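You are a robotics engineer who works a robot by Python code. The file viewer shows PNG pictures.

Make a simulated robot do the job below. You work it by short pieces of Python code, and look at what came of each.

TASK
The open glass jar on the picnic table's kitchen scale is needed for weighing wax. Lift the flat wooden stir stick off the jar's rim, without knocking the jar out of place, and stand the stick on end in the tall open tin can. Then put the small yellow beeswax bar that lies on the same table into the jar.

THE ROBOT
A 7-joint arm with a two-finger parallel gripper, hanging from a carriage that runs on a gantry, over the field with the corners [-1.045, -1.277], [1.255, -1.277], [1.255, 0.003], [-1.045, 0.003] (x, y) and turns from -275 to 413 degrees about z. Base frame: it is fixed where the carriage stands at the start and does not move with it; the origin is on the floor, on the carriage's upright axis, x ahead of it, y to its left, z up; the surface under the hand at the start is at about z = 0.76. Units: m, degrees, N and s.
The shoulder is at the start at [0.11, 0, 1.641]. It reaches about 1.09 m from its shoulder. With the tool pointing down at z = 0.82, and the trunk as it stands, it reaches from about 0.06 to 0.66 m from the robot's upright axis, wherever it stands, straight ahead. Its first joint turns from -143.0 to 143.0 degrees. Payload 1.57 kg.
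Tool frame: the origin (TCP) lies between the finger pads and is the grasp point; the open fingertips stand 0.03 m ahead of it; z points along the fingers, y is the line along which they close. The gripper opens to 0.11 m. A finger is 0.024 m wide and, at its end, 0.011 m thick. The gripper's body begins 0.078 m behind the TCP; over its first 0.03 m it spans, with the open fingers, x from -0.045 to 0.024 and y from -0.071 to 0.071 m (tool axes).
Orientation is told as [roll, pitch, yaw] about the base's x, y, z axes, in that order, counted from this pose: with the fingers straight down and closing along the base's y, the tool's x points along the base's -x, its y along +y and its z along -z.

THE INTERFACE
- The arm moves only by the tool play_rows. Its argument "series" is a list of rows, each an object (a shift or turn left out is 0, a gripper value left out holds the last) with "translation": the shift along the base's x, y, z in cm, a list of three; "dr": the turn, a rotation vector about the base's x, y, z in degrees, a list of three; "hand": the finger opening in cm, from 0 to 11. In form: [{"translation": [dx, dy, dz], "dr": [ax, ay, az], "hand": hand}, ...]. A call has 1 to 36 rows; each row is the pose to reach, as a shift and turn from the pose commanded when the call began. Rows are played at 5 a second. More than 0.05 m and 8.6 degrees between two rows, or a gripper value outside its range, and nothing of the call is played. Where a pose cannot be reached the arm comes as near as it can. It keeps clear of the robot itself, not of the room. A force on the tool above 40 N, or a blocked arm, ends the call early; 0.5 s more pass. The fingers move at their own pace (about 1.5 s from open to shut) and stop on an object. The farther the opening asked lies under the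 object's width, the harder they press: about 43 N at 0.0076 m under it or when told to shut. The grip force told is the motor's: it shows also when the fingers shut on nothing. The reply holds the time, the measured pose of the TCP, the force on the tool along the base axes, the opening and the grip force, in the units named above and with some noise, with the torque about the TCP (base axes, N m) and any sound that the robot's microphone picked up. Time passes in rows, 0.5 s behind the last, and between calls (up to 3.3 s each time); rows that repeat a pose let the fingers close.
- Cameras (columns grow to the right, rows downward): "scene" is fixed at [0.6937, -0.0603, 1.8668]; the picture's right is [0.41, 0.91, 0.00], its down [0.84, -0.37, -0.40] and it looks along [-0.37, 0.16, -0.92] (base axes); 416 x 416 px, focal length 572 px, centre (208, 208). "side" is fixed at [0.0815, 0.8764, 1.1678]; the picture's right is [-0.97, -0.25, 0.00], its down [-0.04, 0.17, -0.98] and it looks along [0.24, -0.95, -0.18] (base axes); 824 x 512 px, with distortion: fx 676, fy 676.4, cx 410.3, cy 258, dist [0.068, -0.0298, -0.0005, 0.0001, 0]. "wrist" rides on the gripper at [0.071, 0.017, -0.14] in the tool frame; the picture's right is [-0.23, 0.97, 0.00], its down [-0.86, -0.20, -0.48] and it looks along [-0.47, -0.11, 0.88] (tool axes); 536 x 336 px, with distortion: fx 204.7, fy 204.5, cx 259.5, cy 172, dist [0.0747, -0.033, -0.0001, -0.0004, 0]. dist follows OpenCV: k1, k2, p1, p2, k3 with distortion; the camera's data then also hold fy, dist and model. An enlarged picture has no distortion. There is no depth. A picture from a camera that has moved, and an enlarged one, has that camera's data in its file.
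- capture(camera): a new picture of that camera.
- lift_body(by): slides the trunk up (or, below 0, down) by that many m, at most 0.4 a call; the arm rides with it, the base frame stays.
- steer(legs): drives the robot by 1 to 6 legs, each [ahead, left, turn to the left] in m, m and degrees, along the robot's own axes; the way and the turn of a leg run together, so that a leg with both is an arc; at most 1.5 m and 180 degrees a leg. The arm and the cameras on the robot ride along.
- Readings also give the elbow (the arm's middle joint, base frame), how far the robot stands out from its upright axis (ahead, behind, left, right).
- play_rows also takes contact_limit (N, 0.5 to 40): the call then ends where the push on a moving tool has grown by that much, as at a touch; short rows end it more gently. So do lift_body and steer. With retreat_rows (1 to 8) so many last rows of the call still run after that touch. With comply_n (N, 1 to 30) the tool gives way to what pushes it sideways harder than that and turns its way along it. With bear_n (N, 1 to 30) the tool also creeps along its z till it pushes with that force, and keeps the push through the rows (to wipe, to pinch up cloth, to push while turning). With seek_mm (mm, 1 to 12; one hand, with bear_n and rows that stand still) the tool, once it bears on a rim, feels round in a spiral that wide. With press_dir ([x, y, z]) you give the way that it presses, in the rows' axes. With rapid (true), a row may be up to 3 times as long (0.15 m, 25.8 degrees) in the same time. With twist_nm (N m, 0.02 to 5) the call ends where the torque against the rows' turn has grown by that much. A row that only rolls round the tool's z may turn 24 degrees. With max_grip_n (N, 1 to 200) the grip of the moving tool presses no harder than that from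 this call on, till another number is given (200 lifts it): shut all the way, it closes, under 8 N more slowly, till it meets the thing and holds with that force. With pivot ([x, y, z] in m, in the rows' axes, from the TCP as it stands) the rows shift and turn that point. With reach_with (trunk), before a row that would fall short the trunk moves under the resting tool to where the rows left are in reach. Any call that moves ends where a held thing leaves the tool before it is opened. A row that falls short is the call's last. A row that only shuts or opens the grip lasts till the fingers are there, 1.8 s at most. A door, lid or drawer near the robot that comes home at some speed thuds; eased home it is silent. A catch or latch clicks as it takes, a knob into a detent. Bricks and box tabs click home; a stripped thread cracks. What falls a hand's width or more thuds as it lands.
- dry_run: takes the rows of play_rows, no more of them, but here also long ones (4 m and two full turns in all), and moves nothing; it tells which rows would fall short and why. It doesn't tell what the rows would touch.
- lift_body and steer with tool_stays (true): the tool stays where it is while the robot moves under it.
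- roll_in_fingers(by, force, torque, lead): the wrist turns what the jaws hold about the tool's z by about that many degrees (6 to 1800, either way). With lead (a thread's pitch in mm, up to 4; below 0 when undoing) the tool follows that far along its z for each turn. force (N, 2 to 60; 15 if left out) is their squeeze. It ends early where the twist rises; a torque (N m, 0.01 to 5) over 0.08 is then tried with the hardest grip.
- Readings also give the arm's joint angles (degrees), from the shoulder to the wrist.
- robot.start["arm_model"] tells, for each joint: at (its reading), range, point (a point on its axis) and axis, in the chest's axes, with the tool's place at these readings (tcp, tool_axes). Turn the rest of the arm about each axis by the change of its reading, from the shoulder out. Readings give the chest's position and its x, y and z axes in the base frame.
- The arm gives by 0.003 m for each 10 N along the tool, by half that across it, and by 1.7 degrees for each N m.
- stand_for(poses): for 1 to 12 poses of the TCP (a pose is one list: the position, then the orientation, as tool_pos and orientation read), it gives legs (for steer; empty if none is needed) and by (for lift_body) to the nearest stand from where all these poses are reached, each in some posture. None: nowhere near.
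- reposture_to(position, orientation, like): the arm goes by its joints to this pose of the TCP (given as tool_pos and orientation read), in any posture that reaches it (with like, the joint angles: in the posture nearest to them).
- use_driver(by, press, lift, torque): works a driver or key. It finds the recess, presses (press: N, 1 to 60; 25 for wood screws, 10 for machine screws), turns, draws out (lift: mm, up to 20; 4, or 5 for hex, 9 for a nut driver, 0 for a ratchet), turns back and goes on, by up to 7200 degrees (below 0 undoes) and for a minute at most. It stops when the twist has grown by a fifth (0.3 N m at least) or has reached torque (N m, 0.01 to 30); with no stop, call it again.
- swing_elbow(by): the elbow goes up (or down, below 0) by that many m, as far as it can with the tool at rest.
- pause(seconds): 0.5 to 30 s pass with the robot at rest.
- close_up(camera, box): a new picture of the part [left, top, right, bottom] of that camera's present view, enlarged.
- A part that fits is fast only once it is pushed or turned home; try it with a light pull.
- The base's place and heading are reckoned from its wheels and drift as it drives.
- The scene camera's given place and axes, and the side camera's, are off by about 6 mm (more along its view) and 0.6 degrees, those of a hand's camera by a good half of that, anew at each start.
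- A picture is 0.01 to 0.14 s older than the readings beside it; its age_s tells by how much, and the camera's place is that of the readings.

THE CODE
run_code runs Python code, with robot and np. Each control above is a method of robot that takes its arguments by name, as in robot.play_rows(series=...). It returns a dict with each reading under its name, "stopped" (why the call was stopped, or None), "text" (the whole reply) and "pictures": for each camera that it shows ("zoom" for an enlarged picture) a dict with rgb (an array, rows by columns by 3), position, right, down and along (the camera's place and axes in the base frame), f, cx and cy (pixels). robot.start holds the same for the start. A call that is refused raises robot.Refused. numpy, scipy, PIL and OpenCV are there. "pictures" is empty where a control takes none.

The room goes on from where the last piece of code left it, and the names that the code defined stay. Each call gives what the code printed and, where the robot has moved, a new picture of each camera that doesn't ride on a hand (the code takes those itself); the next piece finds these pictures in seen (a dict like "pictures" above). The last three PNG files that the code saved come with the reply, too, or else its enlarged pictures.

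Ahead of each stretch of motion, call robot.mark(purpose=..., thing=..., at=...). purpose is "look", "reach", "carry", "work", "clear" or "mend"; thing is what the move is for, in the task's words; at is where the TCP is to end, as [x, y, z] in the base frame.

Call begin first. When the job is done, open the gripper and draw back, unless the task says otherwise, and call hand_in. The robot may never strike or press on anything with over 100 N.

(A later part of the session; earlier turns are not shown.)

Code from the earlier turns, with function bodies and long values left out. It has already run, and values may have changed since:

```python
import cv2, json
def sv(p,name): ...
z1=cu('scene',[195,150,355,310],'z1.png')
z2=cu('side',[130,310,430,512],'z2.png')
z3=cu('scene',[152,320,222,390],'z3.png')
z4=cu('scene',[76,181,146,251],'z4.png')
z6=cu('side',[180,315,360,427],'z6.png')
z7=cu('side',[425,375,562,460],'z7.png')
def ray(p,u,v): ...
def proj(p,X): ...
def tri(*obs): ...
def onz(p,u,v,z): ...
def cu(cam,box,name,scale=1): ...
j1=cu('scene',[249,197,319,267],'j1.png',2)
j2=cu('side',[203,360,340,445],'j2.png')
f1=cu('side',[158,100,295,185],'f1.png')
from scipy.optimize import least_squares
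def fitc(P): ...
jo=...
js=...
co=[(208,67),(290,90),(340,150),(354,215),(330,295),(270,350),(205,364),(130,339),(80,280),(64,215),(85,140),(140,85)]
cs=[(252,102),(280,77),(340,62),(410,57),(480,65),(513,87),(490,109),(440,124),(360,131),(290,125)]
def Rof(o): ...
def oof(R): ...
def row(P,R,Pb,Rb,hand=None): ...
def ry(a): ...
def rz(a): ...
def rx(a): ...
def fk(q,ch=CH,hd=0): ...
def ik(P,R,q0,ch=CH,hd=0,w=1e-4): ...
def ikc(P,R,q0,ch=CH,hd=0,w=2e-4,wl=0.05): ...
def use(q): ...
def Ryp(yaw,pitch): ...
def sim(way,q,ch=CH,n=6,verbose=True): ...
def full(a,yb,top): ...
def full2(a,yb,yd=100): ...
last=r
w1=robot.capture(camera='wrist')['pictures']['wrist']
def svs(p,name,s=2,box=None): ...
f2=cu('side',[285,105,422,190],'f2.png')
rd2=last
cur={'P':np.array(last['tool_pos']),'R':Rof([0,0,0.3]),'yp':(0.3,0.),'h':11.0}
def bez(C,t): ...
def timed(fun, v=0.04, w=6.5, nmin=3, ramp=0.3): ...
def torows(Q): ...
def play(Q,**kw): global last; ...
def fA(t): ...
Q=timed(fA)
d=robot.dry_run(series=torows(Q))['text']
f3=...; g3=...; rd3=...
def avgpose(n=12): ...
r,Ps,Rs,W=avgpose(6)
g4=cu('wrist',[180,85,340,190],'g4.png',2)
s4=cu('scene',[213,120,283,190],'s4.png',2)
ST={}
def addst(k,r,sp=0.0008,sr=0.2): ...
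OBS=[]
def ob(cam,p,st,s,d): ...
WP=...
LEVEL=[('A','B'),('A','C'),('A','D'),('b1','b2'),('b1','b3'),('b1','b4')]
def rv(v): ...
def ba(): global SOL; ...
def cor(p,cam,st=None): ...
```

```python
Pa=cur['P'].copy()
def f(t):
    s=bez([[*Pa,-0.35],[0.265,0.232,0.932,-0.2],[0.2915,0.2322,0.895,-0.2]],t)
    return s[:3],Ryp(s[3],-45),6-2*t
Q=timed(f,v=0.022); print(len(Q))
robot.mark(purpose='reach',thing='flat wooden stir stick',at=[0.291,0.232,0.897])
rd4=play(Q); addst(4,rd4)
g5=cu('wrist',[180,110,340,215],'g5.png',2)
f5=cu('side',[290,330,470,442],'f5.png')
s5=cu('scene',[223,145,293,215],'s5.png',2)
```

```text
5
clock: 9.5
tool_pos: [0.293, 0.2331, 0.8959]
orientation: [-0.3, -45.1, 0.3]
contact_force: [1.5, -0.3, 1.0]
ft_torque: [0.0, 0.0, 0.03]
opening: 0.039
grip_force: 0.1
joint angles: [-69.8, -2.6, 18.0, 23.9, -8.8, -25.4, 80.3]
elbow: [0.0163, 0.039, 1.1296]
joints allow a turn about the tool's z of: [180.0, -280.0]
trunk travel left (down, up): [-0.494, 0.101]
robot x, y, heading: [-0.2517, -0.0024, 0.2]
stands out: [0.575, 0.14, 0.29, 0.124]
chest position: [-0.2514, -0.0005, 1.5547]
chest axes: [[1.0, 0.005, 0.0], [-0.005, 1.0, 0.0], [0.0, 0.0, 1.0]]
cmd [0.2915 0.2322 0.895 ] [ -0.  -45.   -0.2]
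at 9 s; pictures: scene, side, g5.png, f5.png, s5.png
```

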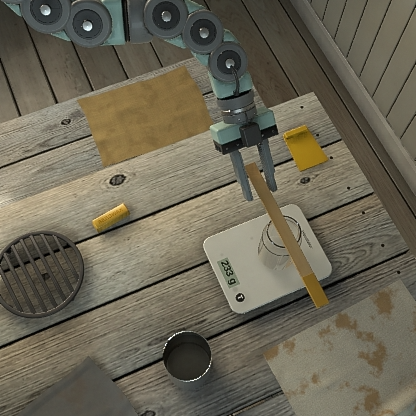

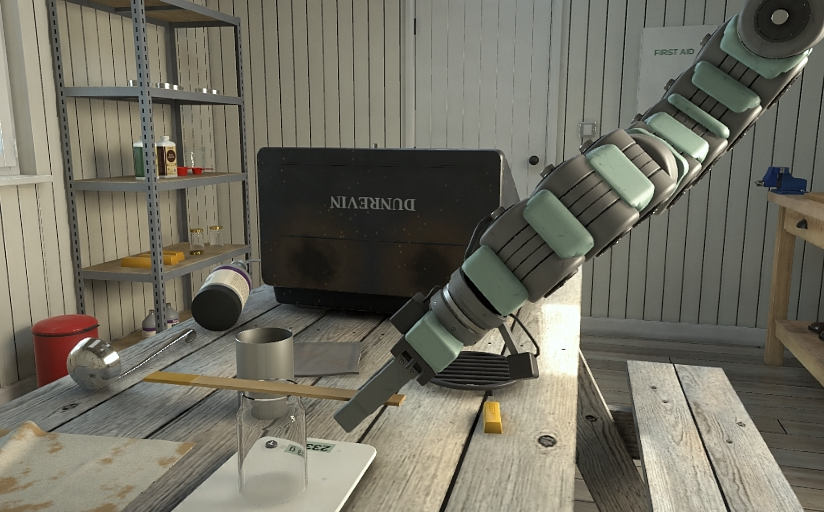

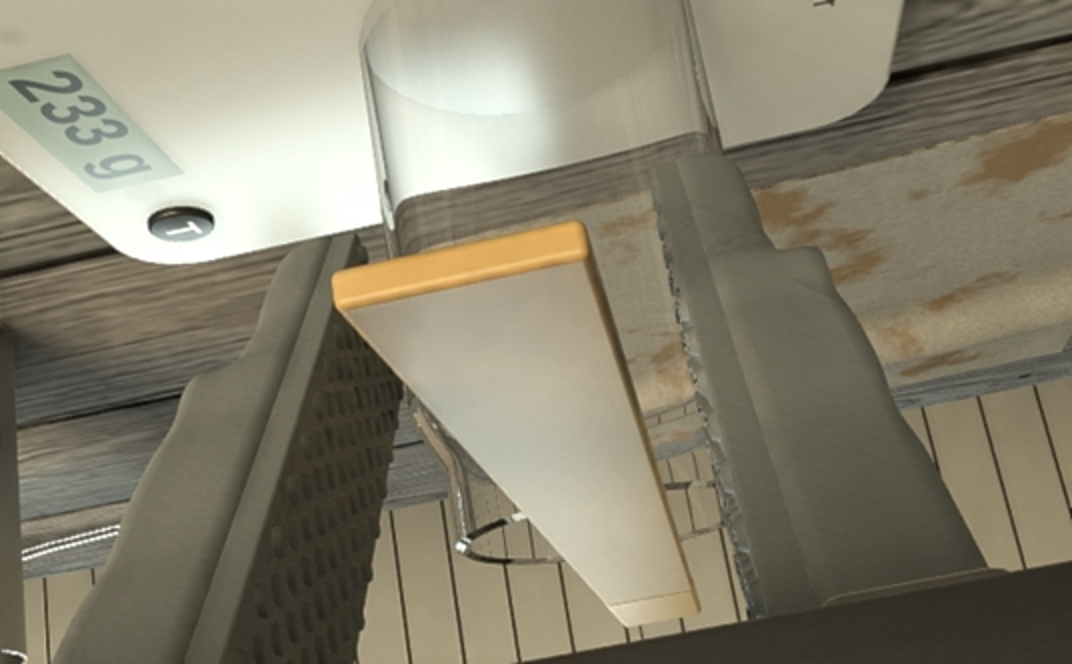

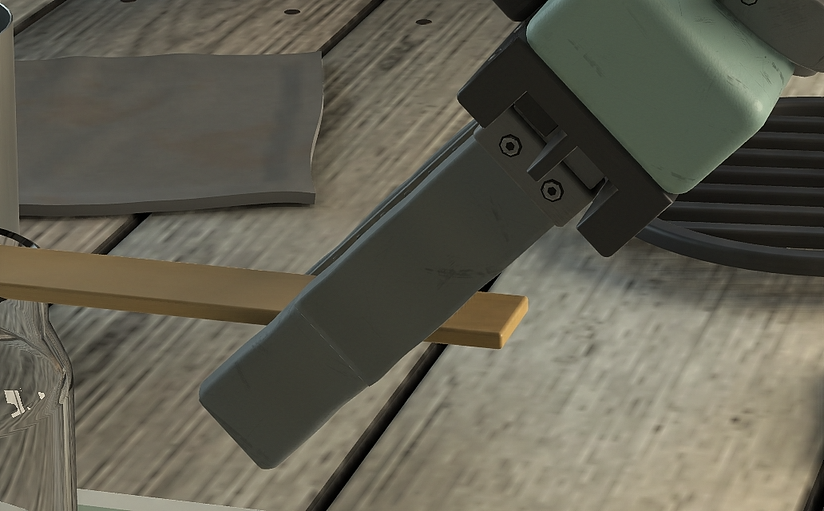

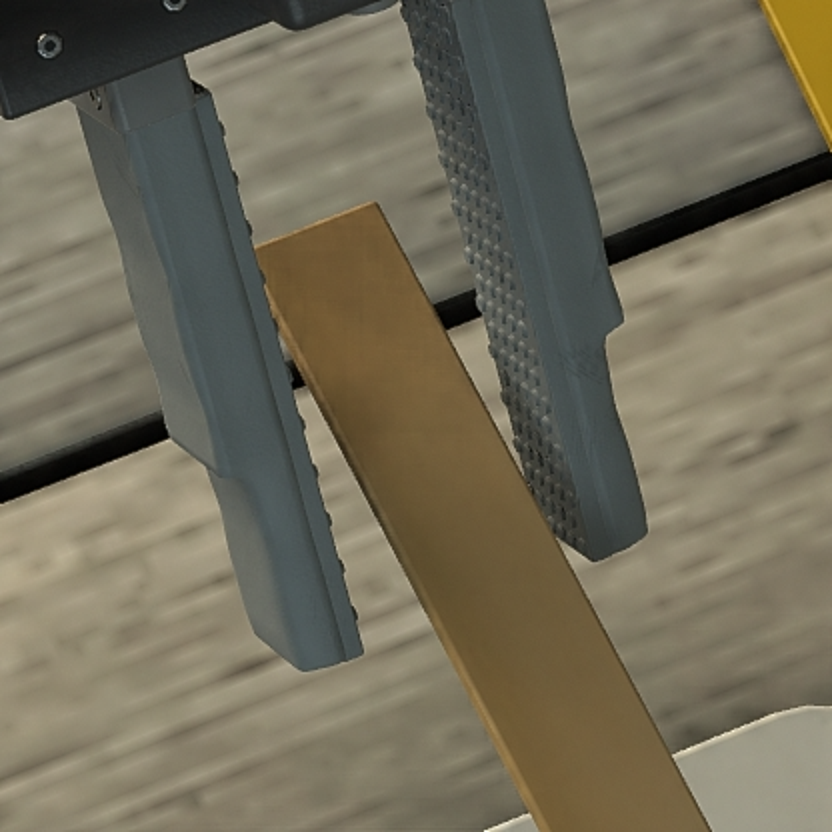

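```python
ob('wrist',g5,4,2,{('pad',1,-1):(356,231),('pad',1,1):(651,165),'A':(338,312),'B':(589,259),'C':(626,627),'D':(701,612),'T':(181,227)})
ob('scene',s5,4,2,{('pad',-1,-1):(363,656),('pad',-1,1):(594,562),'B':(377,202)})
ob('side',f5,4,1,{'A':(528,297),'B':(501,335),('scr',-1,1):(510,146),('scr',1,1):(552,190)})
ba()
P4=ST[4][0]+SOL[('st',4)][:3]; R4=rv(SOL[('st',4)][3:])@ST[4][1]
topT=R4.T@((SOL['A']+SOL['B'])/2-[0,0,.0023]-P4); tipT=R4.T@((SOL['C']+SOL['D'])/2-[0,0,.0023]-P4); print('top',topT,'tip',tipT)
topT[1]=0;tipT[1]=0
can=SOL['ocan'].copy(); jar=SOL['ojar'].copy()
def dcyl(X,c,r): 
    a=np.maximum(np.linalg.norm(X[:,:2]-c[:2],axis=1)-r,0); b=np.maximum(X[:,2]-c[2],0); return np.hypot(a,b).min()
def mk(yb):
    Pa=cur['P'].copy(); Rb=Ryp(yb,35); u=np.array([np.cos(np.radians(yb)),np.sin(np.radians(yb)),0])
    Pb=can[:3]+[0,0,0.025]-0.012*u-Rb@tipT
    def f(t):
        s=bez([[*Pa,-0.2,-45],[*(Pa+[0,0,0.07]),-0.2,-45],[0.38,0.19,1.04,25,-35],[0.52,0.03,1.16,yb*.85,15],[*Pb,yb,35]],t)
        return s[:3],Ryp(s[3],s[4]),None
    return f,Pb,Rb
for yb in (115,125,135,145):
    f,Pb,Rb=mk(yb); Q=timed(f,v=0.04,w=7.5,ramp=0.25)
    ext=[(Pb-[0,0,0.07],Rb,None),(Pb-[0,0,0.14],Rb,None),(Pb-[0,0,0.14]-0.08*Rb[:,2],Rb,None),(np.array([0.18,0.04,0.85]),Ryp(99.6,60),None),(np.array([0.186,-0.005,0.785]),Ryp(99.6,60),None)]
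    print(yb,len(Q),Pb,robot.dry_run(series=torows((Q+ext)[-36:]))['text'])
f,Pb,Rb=mk(135); Q=timed(f,v=0.04,w=7.5,ramp=0.25)
for P,R,_ in Q:
    X=np.array([P+R@(topT+(tipT-topT)*k) for k in np.linspace(0,1,40)]); print(P.round(3),X[-1].round(3),round(dcyl(X,jar,0.05),3),round(dcyl(X,can,0.054),3))
```

```text
rms 1.44 [(('wrist', 3, ('pad', 1, 1)), np.float64(7.8)), (('side', 1, 'T'), np.float64(7.2)), (('wrist', 3, ('pad', 1, -1)), np.float64(4.6)), (('scene', 1, 'b2'), np.float64(4.3)), (('wrist', 4, ('pad', 1, 1)), np.float64(3.9))]
scene [-0.0032  0.0023  0.0053  0.0021  0.0129 -0.0113]
side [-0.0016 -0.0005 -0.0013 -0.0014  0.0011  0.0003]
wrist [ 0.0006 -0.0011  0.0042  0.0007  0.0011  0.0014]
('st', 1) [-0.0022 -0.002  -0.     -0.0005 -0.0015  0.0016]
('st', 2) [0.0002 0.0001 0.0004 0.0023 0.0014 0.0009]
('st', 3) [ 0.0003  0.0004 -0.0002 -0.0011  0.0017 -0.0009]
('st', 4) [-0.0004 -0.0004 -0.0002  0.0048  0.0037 -0.0004]
pad [0.0117 0.001  0.0298]
scr [ 0.0065  0.018  -0.0718]
A [0.2555 0.2212 0.8977]
B [0.2556 0.2446 0.8978]
C [0.5538 0.2201 0.8979]
D [0.5546 0.2432 0.8976]
T [0.4598 0.1261 0.7788]
ojar [0.4051 0.2321 0.8939 0.032 ]
ocan [ 0.5353 -0.0147  0.873   0.0415]
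b1 [ 0.1797 -0.0107  0.7756]
b2 [ 0.1993 -0.0071  0.7755]
b3 [ 0.1918 -0.0821  0.7754]
b4 [ 0.212  -0.0785  0.7755]
b5 [ 0.2019 -0.0042  0.7603]
top [ 0.0264  0.0002 -0.026 ] tip [-0.1852 -0.0014  0.1848]
115 26 [ 0.5597 -0.067   1.1556] every row is in reach
125 28 [ 0.5684 -0.062   1.1556] every row is in reach
135 29 [ 0.5761 -0.0555  1.1556] every row is in reach
145 31 [ 0.5826 -0.0478  1.1556] every row is in reach
[0.292 0.232 0.898] [0.553 0.231 0.898] 0.004 0.194
[0.292 0.232 0.906] [0.554 0.232 0.906] 0.012 0.196
[0.295 0.23  0.919] [0.557 0.235 0.917] 0.024 0.2
[0.302 0.226 0.937] [0.563 0.242 0.93 ] 0.039 0.208
[0.313 0.219 0.956] [0.572 0.253 0.94 ] 0.053 0.219
[0.326 0.21  0.974] [0.58  0.267 0.947] 0.066 0.227
[0.34  0.199 0.991] [0.585 0.282 0.95 ] 0.077 0.233
[0.355 0.187 1.007] [0.586 0.296 0.951] 0.086 0.235
[0.369 0.175 1.021] [0.583 0.308 0.95 ] 0.094 0.234
[0.383 0.163 1.034] [0.577 0.316 0.948] 0.099 0.232
[0.396 0.151 1.047] [0.567 0.321 0.945] 0.103 0.229
[0.41  0.138 1.058] [0.556 0.321 0.942] 0.103 0.226
[0.423 0.126 1.069] [0.543 0.318 0.938] 0.1 0.223
[0.435 0.113 1.079] [0.529 0.309 0.934] 0.093 0.218
[0.448 0.1   1.089] [0.516 0.297 0.93 ] 0.082 0.213
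[0.46  0.087 1.098] [0.504 0.279 0.926] 0.067 0.205
[0.472 0.074 1.107] [0.493 0.258 0.922] 0.05 0.195
[0.485 0.061 1.115] [0.484 0.233 0.918] 0.038 0.181
[0.497 0.047 1.123] [0.479 0.205 0.915] 0.036 0.163
[0.509 0.033 1.131] [0.477 0.173 0.912] 0.047 0.141
[0.521 0.018 1.137] [0.479 0.14  0.909] 0.07 0.114
[0.533 0.004 1.144] [0.485 0.105 0.907] 0.102 0.083
[ 0.544 -0.01   1.148] [0.495 0.072 0.905] 0.134 0.052
[ 0.553 -0.023  1.152] [0.506 0.044 0.903] 0.164 0.032
[ 0.561 -0.034  1.154] [0.518 0.02  0.902] 0.19 0.029
[ 0.568 -0.043  1.155] [0.528 0.002 0.901] 0.211 0.028
[ 0.572 -0.05   1.156] [ 0.536 -0.012  0.899] 0.227 0.026
[ 0.575 -0.054  1.156] [ 0.542 -0.02   0.898] 0.237 0.025
[ 0.576 -0.056  1.156] [ 0.544 -0.023  0.898] 0.241 0.025
at 9 s; pictures: scene, side
```

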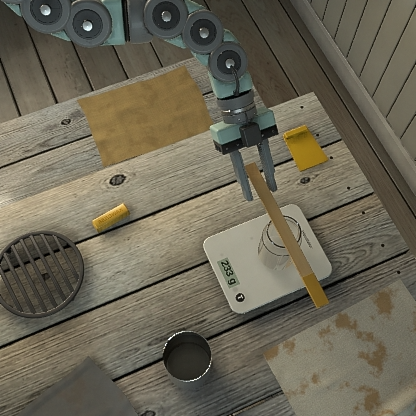

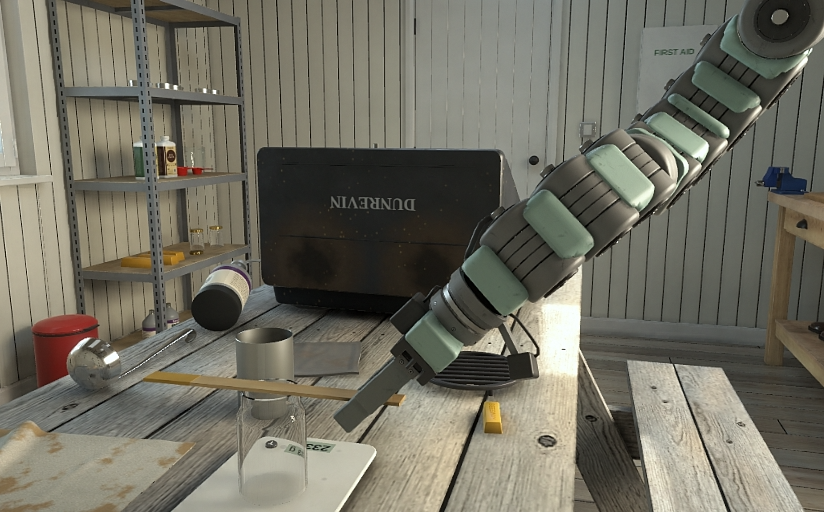

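```python
yb=120
robot.mark(purpose='reach',thing='flat wooden stir stick',at=[float(x) for x in cur['P']])
r=play([(cur['P'],cur['R'],0.0)],max_grip_n=30)
if 0.018<r['opening']<0.025 and r['grip_force']>10:
    f,Pb,Rb=mk(yb); Q=timed(f,v=0.04,w=7.5,ramp=0.25)
    d=robot.dry_run(series=torows(Q))['text']; print(d)
    if d.startswith('every'):
        robot.mark(purpose='carry',thing='flat wooden stir stick',at=[float(x) for x in Pb])
        rd5=play(Q); addst(5,rd5)
        w5=robot.capture(camera='wrist')['pictures']['wrist']; svs(w5,'w5.png')
        f6=cu('side',[170,260,350,372],'f6.png')
        s6=cu('scene',[130,300,246,416],'s6.png',2)
```

```text
clock: 10.4
tool_pos: [0.2925, 0.2328, 0.8973]
orientation: [-0.3, -45.1, 0.3]
contact_force: [0.8, -0.5, 0.9]
mean force: [-0.22, 0.04, 0.02]
ft_torque: [0.01, 0.01, -0.01]
opening: 0.0235
grip_force: 23.5
joint angles: [-69.7, -2.7, 18.0, 24.0, -8.7, -25.4, 80.3]
elbow: [0.0131, 0.0355, 1.1314]
joints allow a turn about the tool's z of: [180.0, -280.0]
trunk travel left (down, up): [-0.494, 0.101]
robot x, y, heading: [-0.2517, -0.0024, 0.2]
stands out: [0.575, 0.14, 0.29, 0.125]
chest position: [-0.2514, -0.0005, 1.5547]
chest axes: [[1.0, 0.005, 0.0], [-0.005, 1.0, 0.0], [0.0, 0.0, 1.0]]
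cmd [0.2915 0.2322 0.895 ] [ -0.  -45.   -0.2]
every row is in reach
clock: 16.3
tool_pos: [0.5633, -0.0632, 1.1568]
orientation: [-0.1, 35.1, 120.0]
contact_force: [1.0, 0.1, 0.3]
ft_torque: [-0.01, 0.02, 0.0]
opening: 0.0234
grip_force: 25.3
joint angles: [-34.5, 20.3, 19.1, 10.8, -13.4, -30.8, -119.6]
elbow: [0.2695, 0.0748, 1.3538]
joints allow a turn about the tool's z of: [290.0, -50.0]
trunk travel left (down, up): [-0.494, 0.101]
robot x, y, heading: [-0.2517, -0.0024, 0.2]
stands out: [0.851, 0.14, 0.157, 0.118]
chest position: [-0.2518, -0.0008, 1.5564]
chest axes: [[1.0, 0.005, -0.0001], [-0.005, 1.0, 0.0], [0.0001, 0.0, 1.0]]
cmd [ 0.5642 -0.0647  1.1556] [  0.  35. 120.]
at 16 s; pictures: scene, side, w5.png, f6.png, s6.png
```

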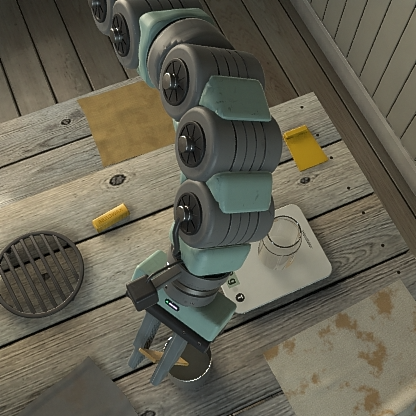

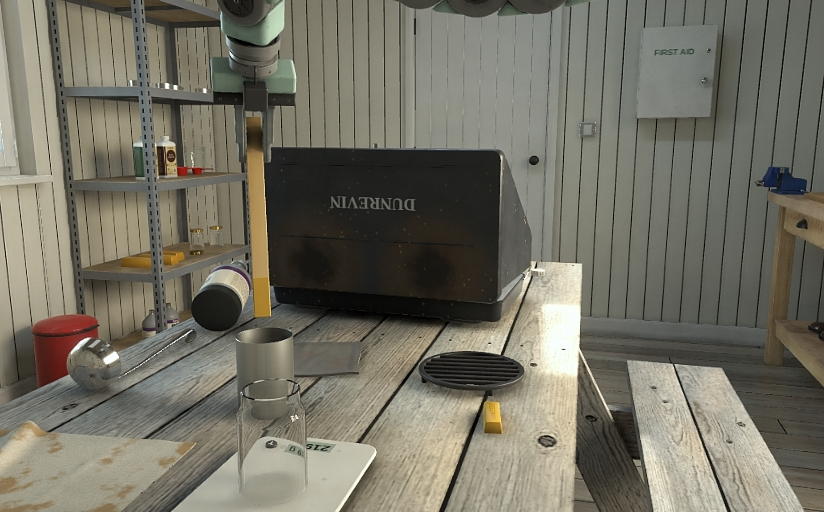

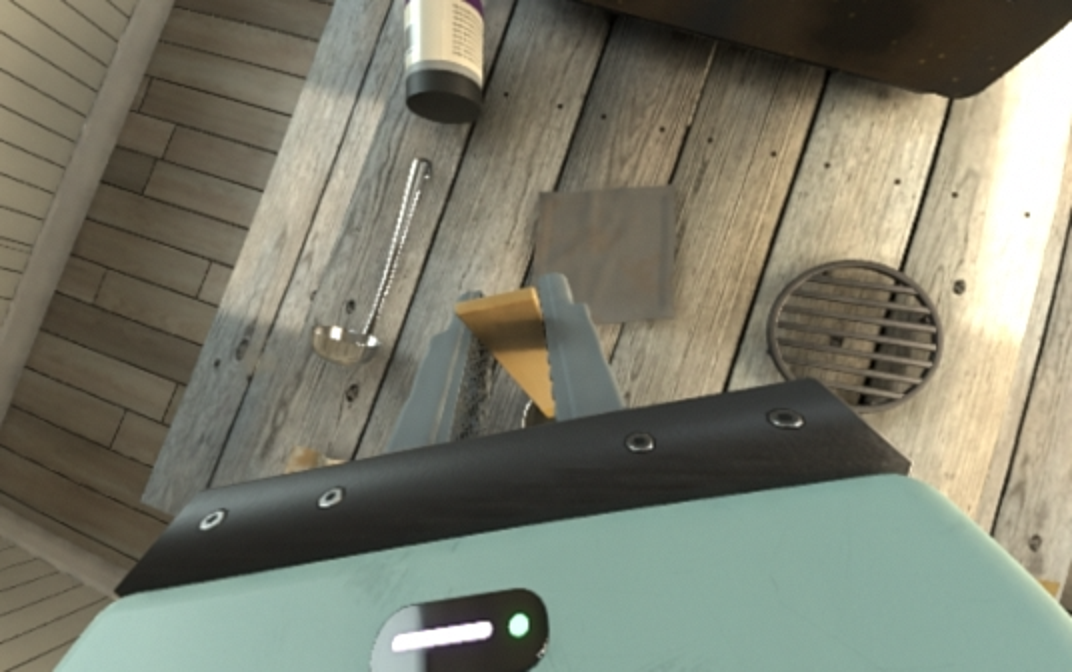

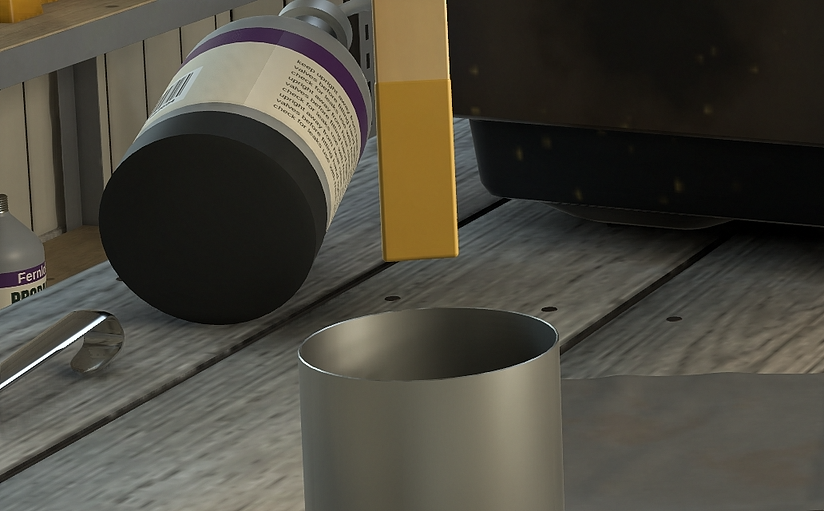

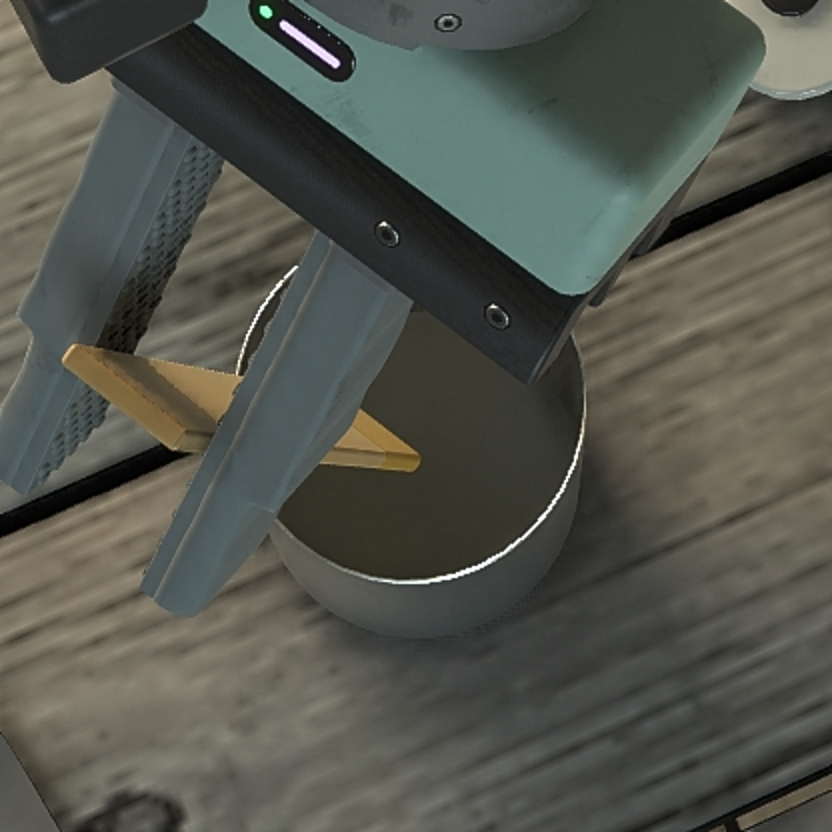

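```python
P5,R5=ST[5][:2]
c6=cor(s6,'scene'); d6=cor(f6,'side')
X,e=tri((c6,421/2,460/2),(d6,385,261)); print('tip corner',X,e)
n=np.array([-0.707,0,-0.707])
print('pred',P5+R5@(tipT+[0,-0.0117,0]+0.0023*n), 'tip pred',P5+R5@tipT,'can',can)
print('in tool',R5.T@(X-P5)-np.array([0,-0.0117,0])-0.0023*n,tipT)
c3=cor(z3,'scene')
for z in (0.76,0.763,0.77): print(z,fitc([onz(c3,u,v,z) for u,v in [(88,265),(103,207),(140,165),(200,140),(270,148),(315,182),(343,232)]]))
```

```text
tip corner [ 0.5526 -0.0192  0.8982] [0.0002, 0.0002]
pred [ 0.5499 -0.016   0.8995] tip pred [ 0.541  -0.0238  0.8991] can [ 0.5353 -0.0147  0.873   0.0415]
in tool [-0.1826 -0.0007  0.1882] [-0.1852  0.      0.1848]
0.76 (array([ 0.5347, -0.0137]), np.float64(0.0412), array([-0.0002,  0.0003,  0.    , -0.0002,  0.0001, -0.0001,  0.0001]))
0.763 (array([ 0.5352, -0.0139]), np.float64(0.0411), array([-0.0002,  0.0003, -0.    , -0.0002,  0.0002, -0.0002,  0.0001]))
0.77 (array([ 0.5361, -0.0142]), np.float64(0.0409), array([-0.0002,  0.0003,  0.    , -0.0002,  0.0001, -0.0001,  0.0001]))
at 16 s; pictures: none, as the robot has not moved
```

```python
u=np.array([np.cos(np.radians(yb)),np.sin(np.radians(yb)),0])
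Pa=cur['P'].copy(); Rb=cur['R'].copy(); Pe=Pa+[0,0,-0.129]-0.002*u
robot.mark(purpose='carry',thing='flat wooden stir stick',at=[float(x) for x in Pe-[0,0,0.007]])
r=play(timed(lambda t:(Pa+(Pe-Pa)*t,Rb,None),v=0.024))
if r['stopped'] is None and abs(r['contact_force'][2])<4:
    r=play([(Pe-[0,0,0.0013*k],Rb,None) for k in range(1,9)],contact_limit=2.5)
f7=cu('side',[110,190,470,430],'f7.png')
s7=cu('scene',[130,300,246,416],'s7.png',2)
```

```text
clock: 18.3
tool_pos: [0.5658, -0.0643, 1.0268]
orientation: [-0.2, 35.1, 120.0]
contact_force: [0.1, 0.2, -1.2]
ft_torque: [0.0, 0.04, -0.04]
opening: 0.0234
grip_force: 25.7
joint angles: [-27.5, 22.2, 12.6, 2.4, -24.3, -21.5, -106.5]
elbow: [0.2803, 0.0806, 1.3225]
joints allow a turn about the tool's z of: [280.0, -90.0]
trunk travel left (down, up): [-0.494, 0.101]
robot x, y, heading: [-0.2517, -0.0024, 0.2]
stands out: [0.852, 0.14, 0.151, 0.118]
chest position: [-0.2516, -0.0007, 1.5564]
chest axes: [[1.0, 0.0049, 0.0001], [-0.0049, 1.0, 0.0], [-0.0001, 0.0, 1.0]]
cmd [ 0.5652 -0.0664  1.0266] [  0.  35. 120.]
clock: 20.0
tool_pos: [0.5665, -0.0638, 1.0245]
orientation: [0.0, 35.0, 120.1]
contact_force: [0.3, 0.4, 1.2]
ft_torque: [-0.02, 0.12, 0.0]
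opening: 0.0234
grip_force: 26.0
joint angles: [-25.5, 22.6, 11.3, 1.8, -26.0, -21.2, -105.3]
elbow: [0.2838, 0.0797, 1.3228]
joints allow a turn about the tool's z of: [270.0, -80.0]
trunk travel left (down, up): [-0.494, 0.101]
robot x, y, heading: [-0.2517, -0.0024, 0.2]
stands out: [0.853, 0.14, 0.151, 0.118]
chest position: [-0.2517, -0.0007, 1.5564]
chest axes: [[1.0, 0.005, 0.0], [-0.005, 1.0, 0.0], [0.0, 0.0, 1.0]]
stopped in row 6: the force on the tool changed by as much as was asked; the commanded pose now lies on the row's line, as far along as the tool got
cmd [ 0.5665 -0.0638  1.0245] [  0.   35.  120.1]
at 20 s; pictures: scene, side, f7.png, s7.png
```

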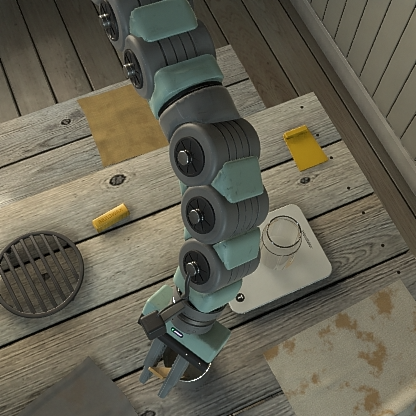

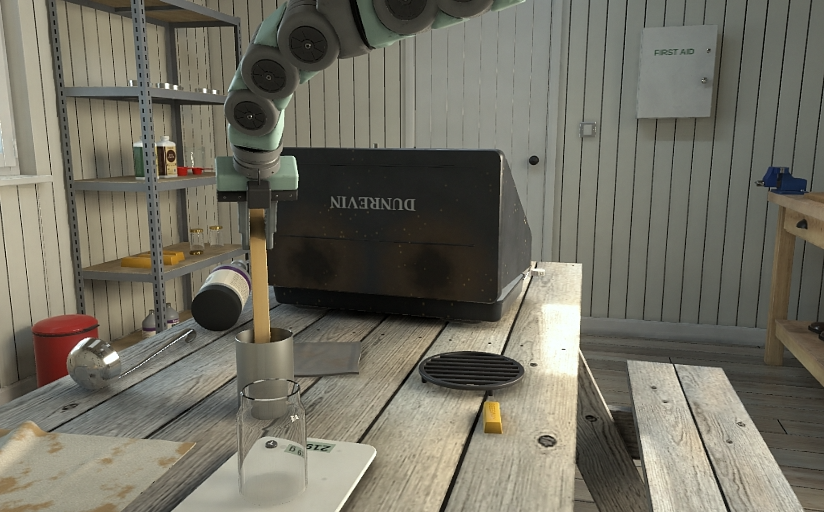

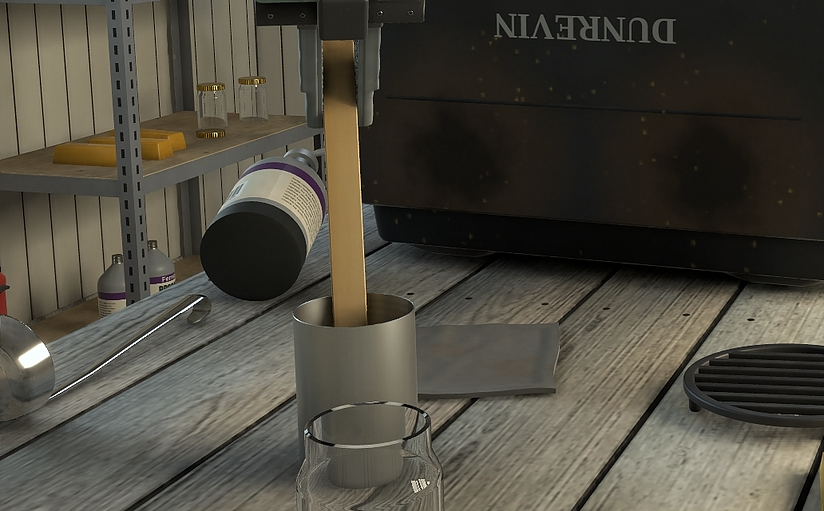

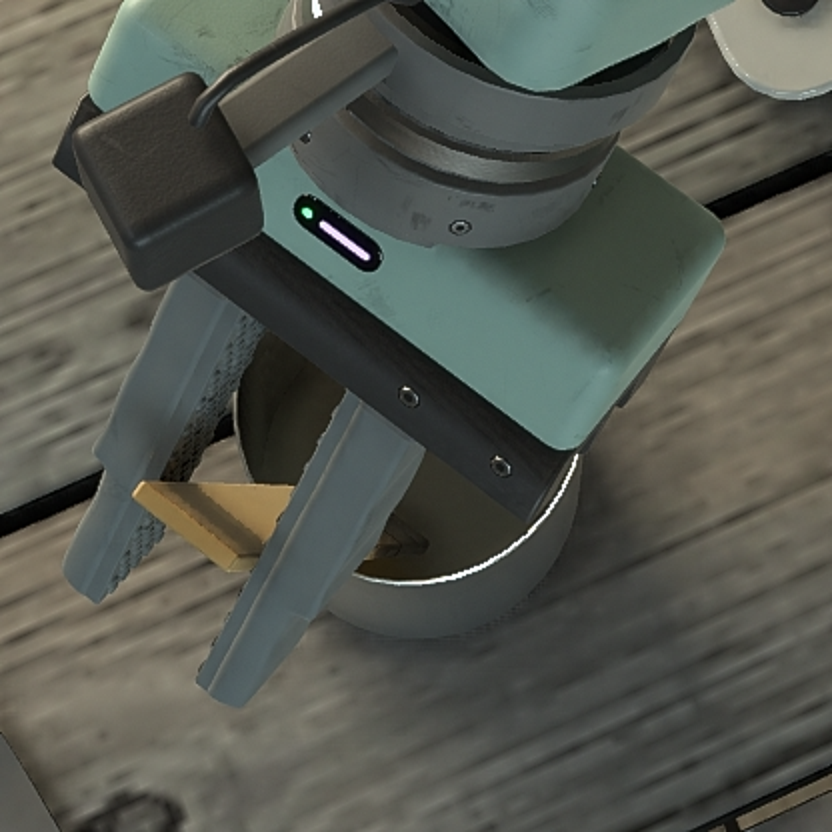

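```python
cur['P']=np.array([0.5655,-0.0655,1.0240]); cur['R']=Rb.copy()
Pa=cur['P'].copy(); Pe=Pa+0.06*u+[0,0,0.008]
robot.mark(purpose='clear',thing='flat wooden stir stick',at=[float(x) for x in Pe])
Q=[(Pa,Rb,5.0)]+timed(lambda t:(Pa+(Pe-Pa)*t,Rb,5.0),v=0.025)
rd7=play(Q)
w7=robot.capture(camera='wrist')['pictures']['wrist']; svs(w7,'w7.png')
s8=cu('scene',[130,300,246,416],'s8.png',2)
```

```text
clock: 22.8
tool_pos: [0.5354, -0.0139, 1.029]
orientation: [0.1, 35.0, 120.1]
contact_force: [-0.1, 0.4, -0.3]
ft_torque: [0.01, 0.0, 0.06]
opening: 0.0501
grip_force: 0.0
joint angles: [-34.9, 17.7, 14.6, 9.0, -16.3, -27.3, -106.5]
elbow: [0.2426, 0.1016, 1.2783]
joints allow a turn about the tool's z of: [280.0, -100.0]
trunk travel left (down, up): [-0.494, 0.101]
robot x, y, heading: [-0.2517, -0.0024, 0.2]
stands out: [0.831, 0.14, 0.188, 0.118]
chest position: [-0.2517, -0.0008, 1.5564]
chest axes: [[1.0, 0.0049, -0.0001], [-0.0049, 1.0, -0.0001], [0.0001, 0.0001, 1.0]]
cmd [ 0.5355 -0.0135  1.032 ] [  0.  35. 120.]
at 23 s; pictures: scene, side, w7.png, s8.png
```

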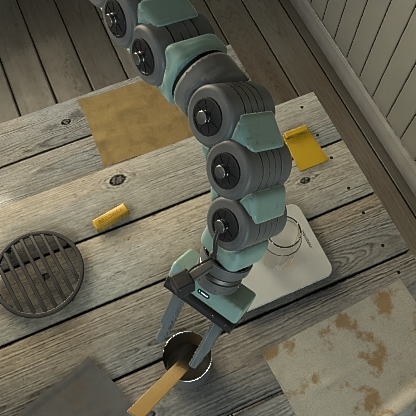

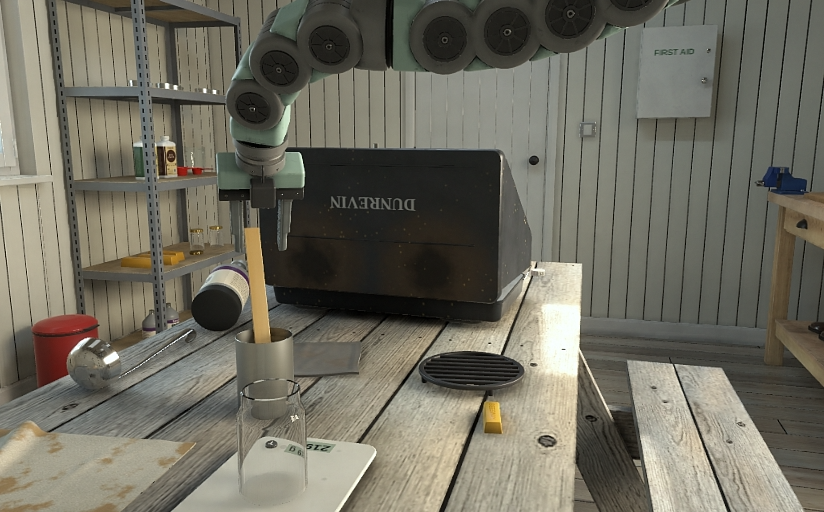

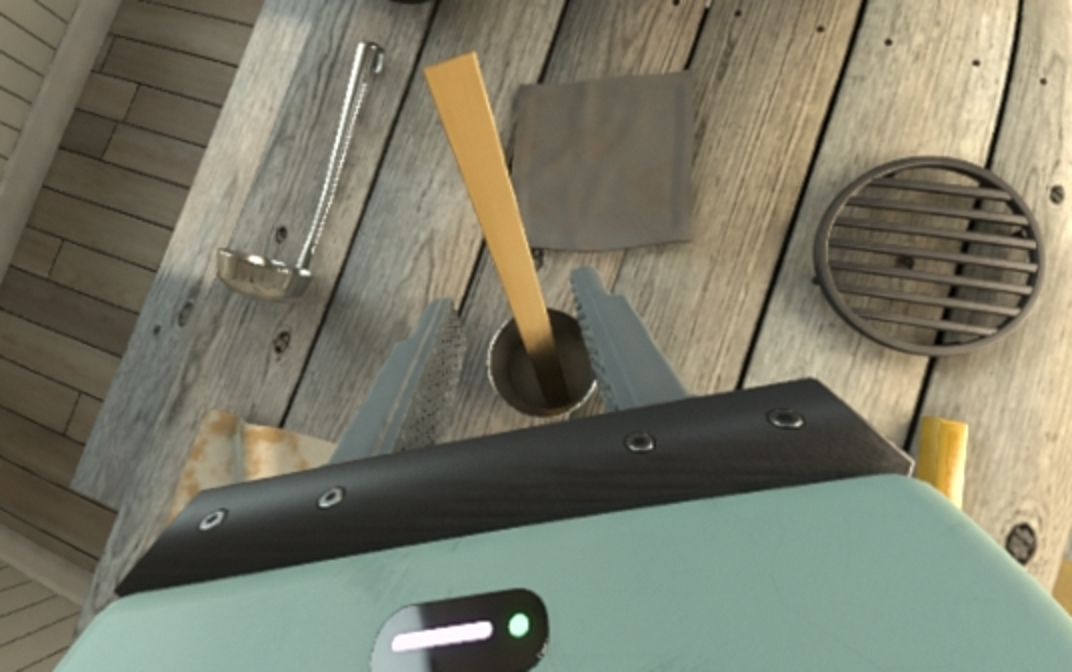

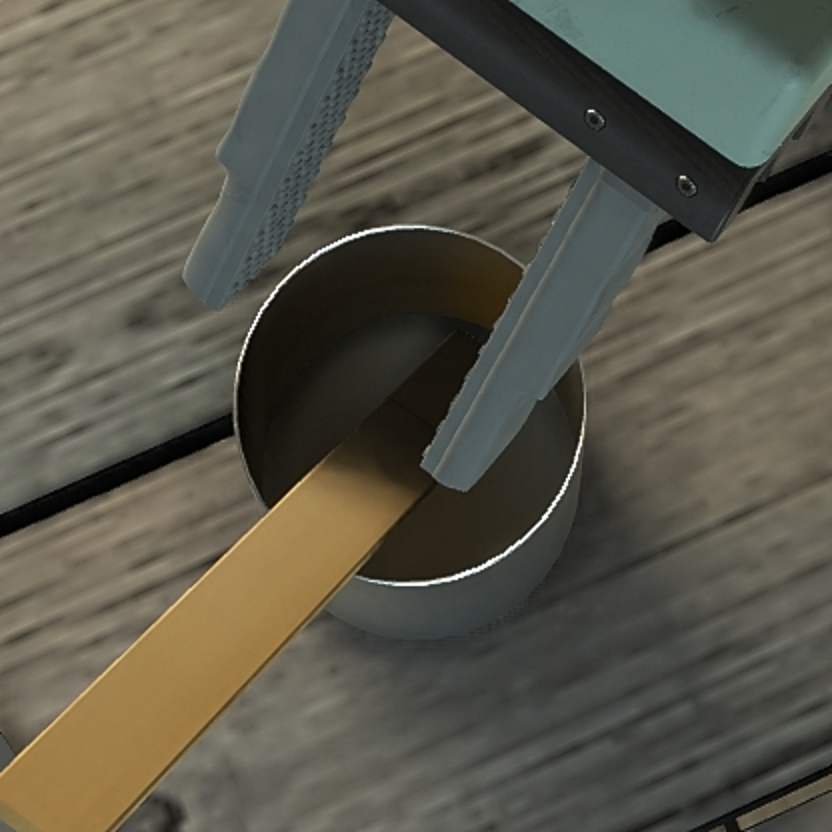

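```python
top,e=tri((cor(seen['side'],'side'),252,228),(cor(w7,'wrist'),449/2,61/2)); foot=can[:3]*[1,1,0]+0.037*u+[0,0,0.764]
print(top,e,np.linalg.norm(top-foot),np.degrees(np.arccos((top-foot)[2]/np.linalg.norm(top-foot))))
bc=np.mean([SOL[k] for k in('b1','b2','b3','b4')],0); ub=SOL['b1']+SOL['b2']-SOL['b3']-SOL['b4']; ub[2]=0; ub/=np.linalg.norm(ub); ybar=np.degrees(np.arctan2(ub[1],ub[0])); print(bc,ybar)
G=bc+0.041*ub; G[2]=0.788; Pp=G+0.025*ub+[0,0,0.04]
def box(x,y,z,n=4): return np.array([[a,b,c] for a in np.linspace(*x,n) for b in np.linspace(*y,n) for c in np.linspace(*z,n)])
TOOL=np.vstack([box((-.012,.012),(-.04,.04),(-.078,.03)),box((-.047,.026),(-.071,.071),(-.135,-.078)),box((-.05,.05),(-.05,.05),(-.26,-.135))])
Pa=cur['P'].copy()
def f(t):
    s=bez([[*Pa,120,35],[0.40,0.03,1.02,114,42],[0.20,0.04,0.93,ybar,58],[*Pp,ybar,60]],t)
    return s[:3],Ryp(s[3],s[4]),5.0
Q=timed(f,v=0.04)
for P,R,_ in Q:
    X=P+TOOL@R.T; print(P.round(3),round(dcyl(X,jar,0.038),3),round(dcyl(X,can,0.042),3),round(X[:,2].min()-.76,3))
Rg=Ryp(ybar,60); print('at grasp',(G+TOOL@Rg.T)[64:,2].min()-.76)
for yd in (100,130,160):
    ext=[(G,Rg,None),(G+[0,0,0.06],Rg,None),(np.array([0.3,0.11,0.95]),Ryp((yd+ybar)/2,30),None),(np.array([0.405,0.232,1.0]),Ryp(yd,-20),None),(np.array([0.405,0.232,0.9]),Ryp(yd,-10),None)]
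    print(yd,robot.dry_run(series=torows(Q+ext))['text'])
```

```text
[ 0.6052 -0.1218  1.0181] [0.0012, 0.0012] 0.3028612617627087 32.96553586563054
[ 0.1957 -0.0446  0.7755] 99.82277509421847
[ 0.532 -0.012  1.032] 0.233 0.127 0.24
[ 0.52  -0.009  1.03 ] 0.225 0.126 0.239
[ 0.501 -0.003  1.027] 0.212 0.123 0.236
[0.474 0.003 1.022] 0.196 0.118 0.231
[0.44  0.01  1.014] 0.174 0.112 0.223
[0.404 0.017 1.002] 0.152 0.113 0.212
[0.368 0.022 0.989] 0.133 0.124 0.199
[0.333 0.026 0.973] 0.117 0.142 0.184
[0.299 0.028 0.955] 0.108 0.164 0.167
[0.267 0.03  0.934] 0.108 0.189 0.147
[0.236 0.03  0.91 ] 0.114 0.214 0.123
[0.212 0.028 0.884] 0.124 0.237 0.098
[0.196 0.026 0.861] 0.135 0.253 0.076
[0.188 0.023 0.843] 0.143 0.261 0.058
[0.185 0.021 0.832] 0.146 0.264 0.046
[0.184 0.02  0.828] 0.147 0.264 0.043
at grasp 0.02629680602213147
100 every row is in reach
130 every row is in reach
160 would fall short: row 20, 21 (row 20: the arm can't take that pose from this posture; short by 0.008 m and 3.0 degrees; the last pose is in reach with the trunk moved by -0.05 m; with reach_with the robot looks for a place from which the rows are in reach)
at 23 s; pictures: scene, side
```

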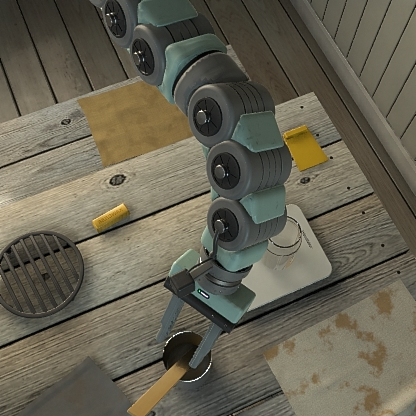

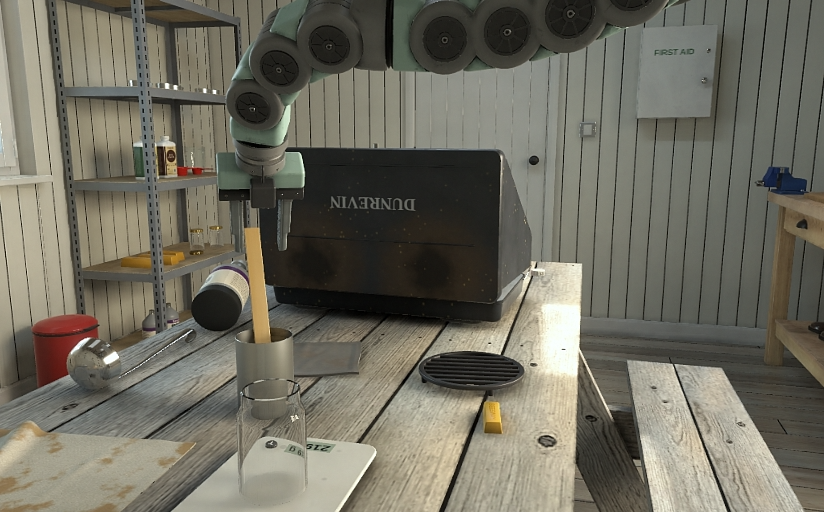

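```python
robot.mark(purpose='reach',thing='small yellow beeswax bar',at=[float(x) for x in Pp])
rd8=play(Q); addst(8,rd8)
g8=cu('wrist',[180,110,340,215],'g8.png',2)
s9=cu('scene',[85,172,155,242],'s9.png',2)
j3=cu('scene',[249,197,319,267],'j3.png',2)
```

```text
clock: 26.5
tool_pos: [0.184, 0.0204, 0.8254]
orientation: [-0.1, 60.1, 99.9]
contact_force: [-0.3, 0.9, 0.6]
ft_torque: [0.01, 0.03, 0.01]
opening: 0.0501
grip_force: 0.0
joint angles: [-40.6, 6.5, -3.2, 10.4, -52.6, -34.1, -46.4]
elbow: [-0.0046, 0.1621, 1.0974]
joints allow a turn about the tool's z of: [210.0, -120.0]
trunk travel left (down, up): [-0.494, 0.101]
robot x, y, heading: [-0.2517, -0.0024, 0.2]
stands out: [0.481, 0.14, 0.313, 0.118]
chest position: [-0.2515, -0.0003, 1.5565]
chest axes: [[1.0, 0.005, 0.0], [-0.005, 1.0, 0.0], [0.0, 0.0, 1.0]]
cmd [0.1845 0.0205 0.828 ] [ 0.  60.  99.8]
at 26 s; pictures: scene, side, g8.png, s9.png, j3.png
```

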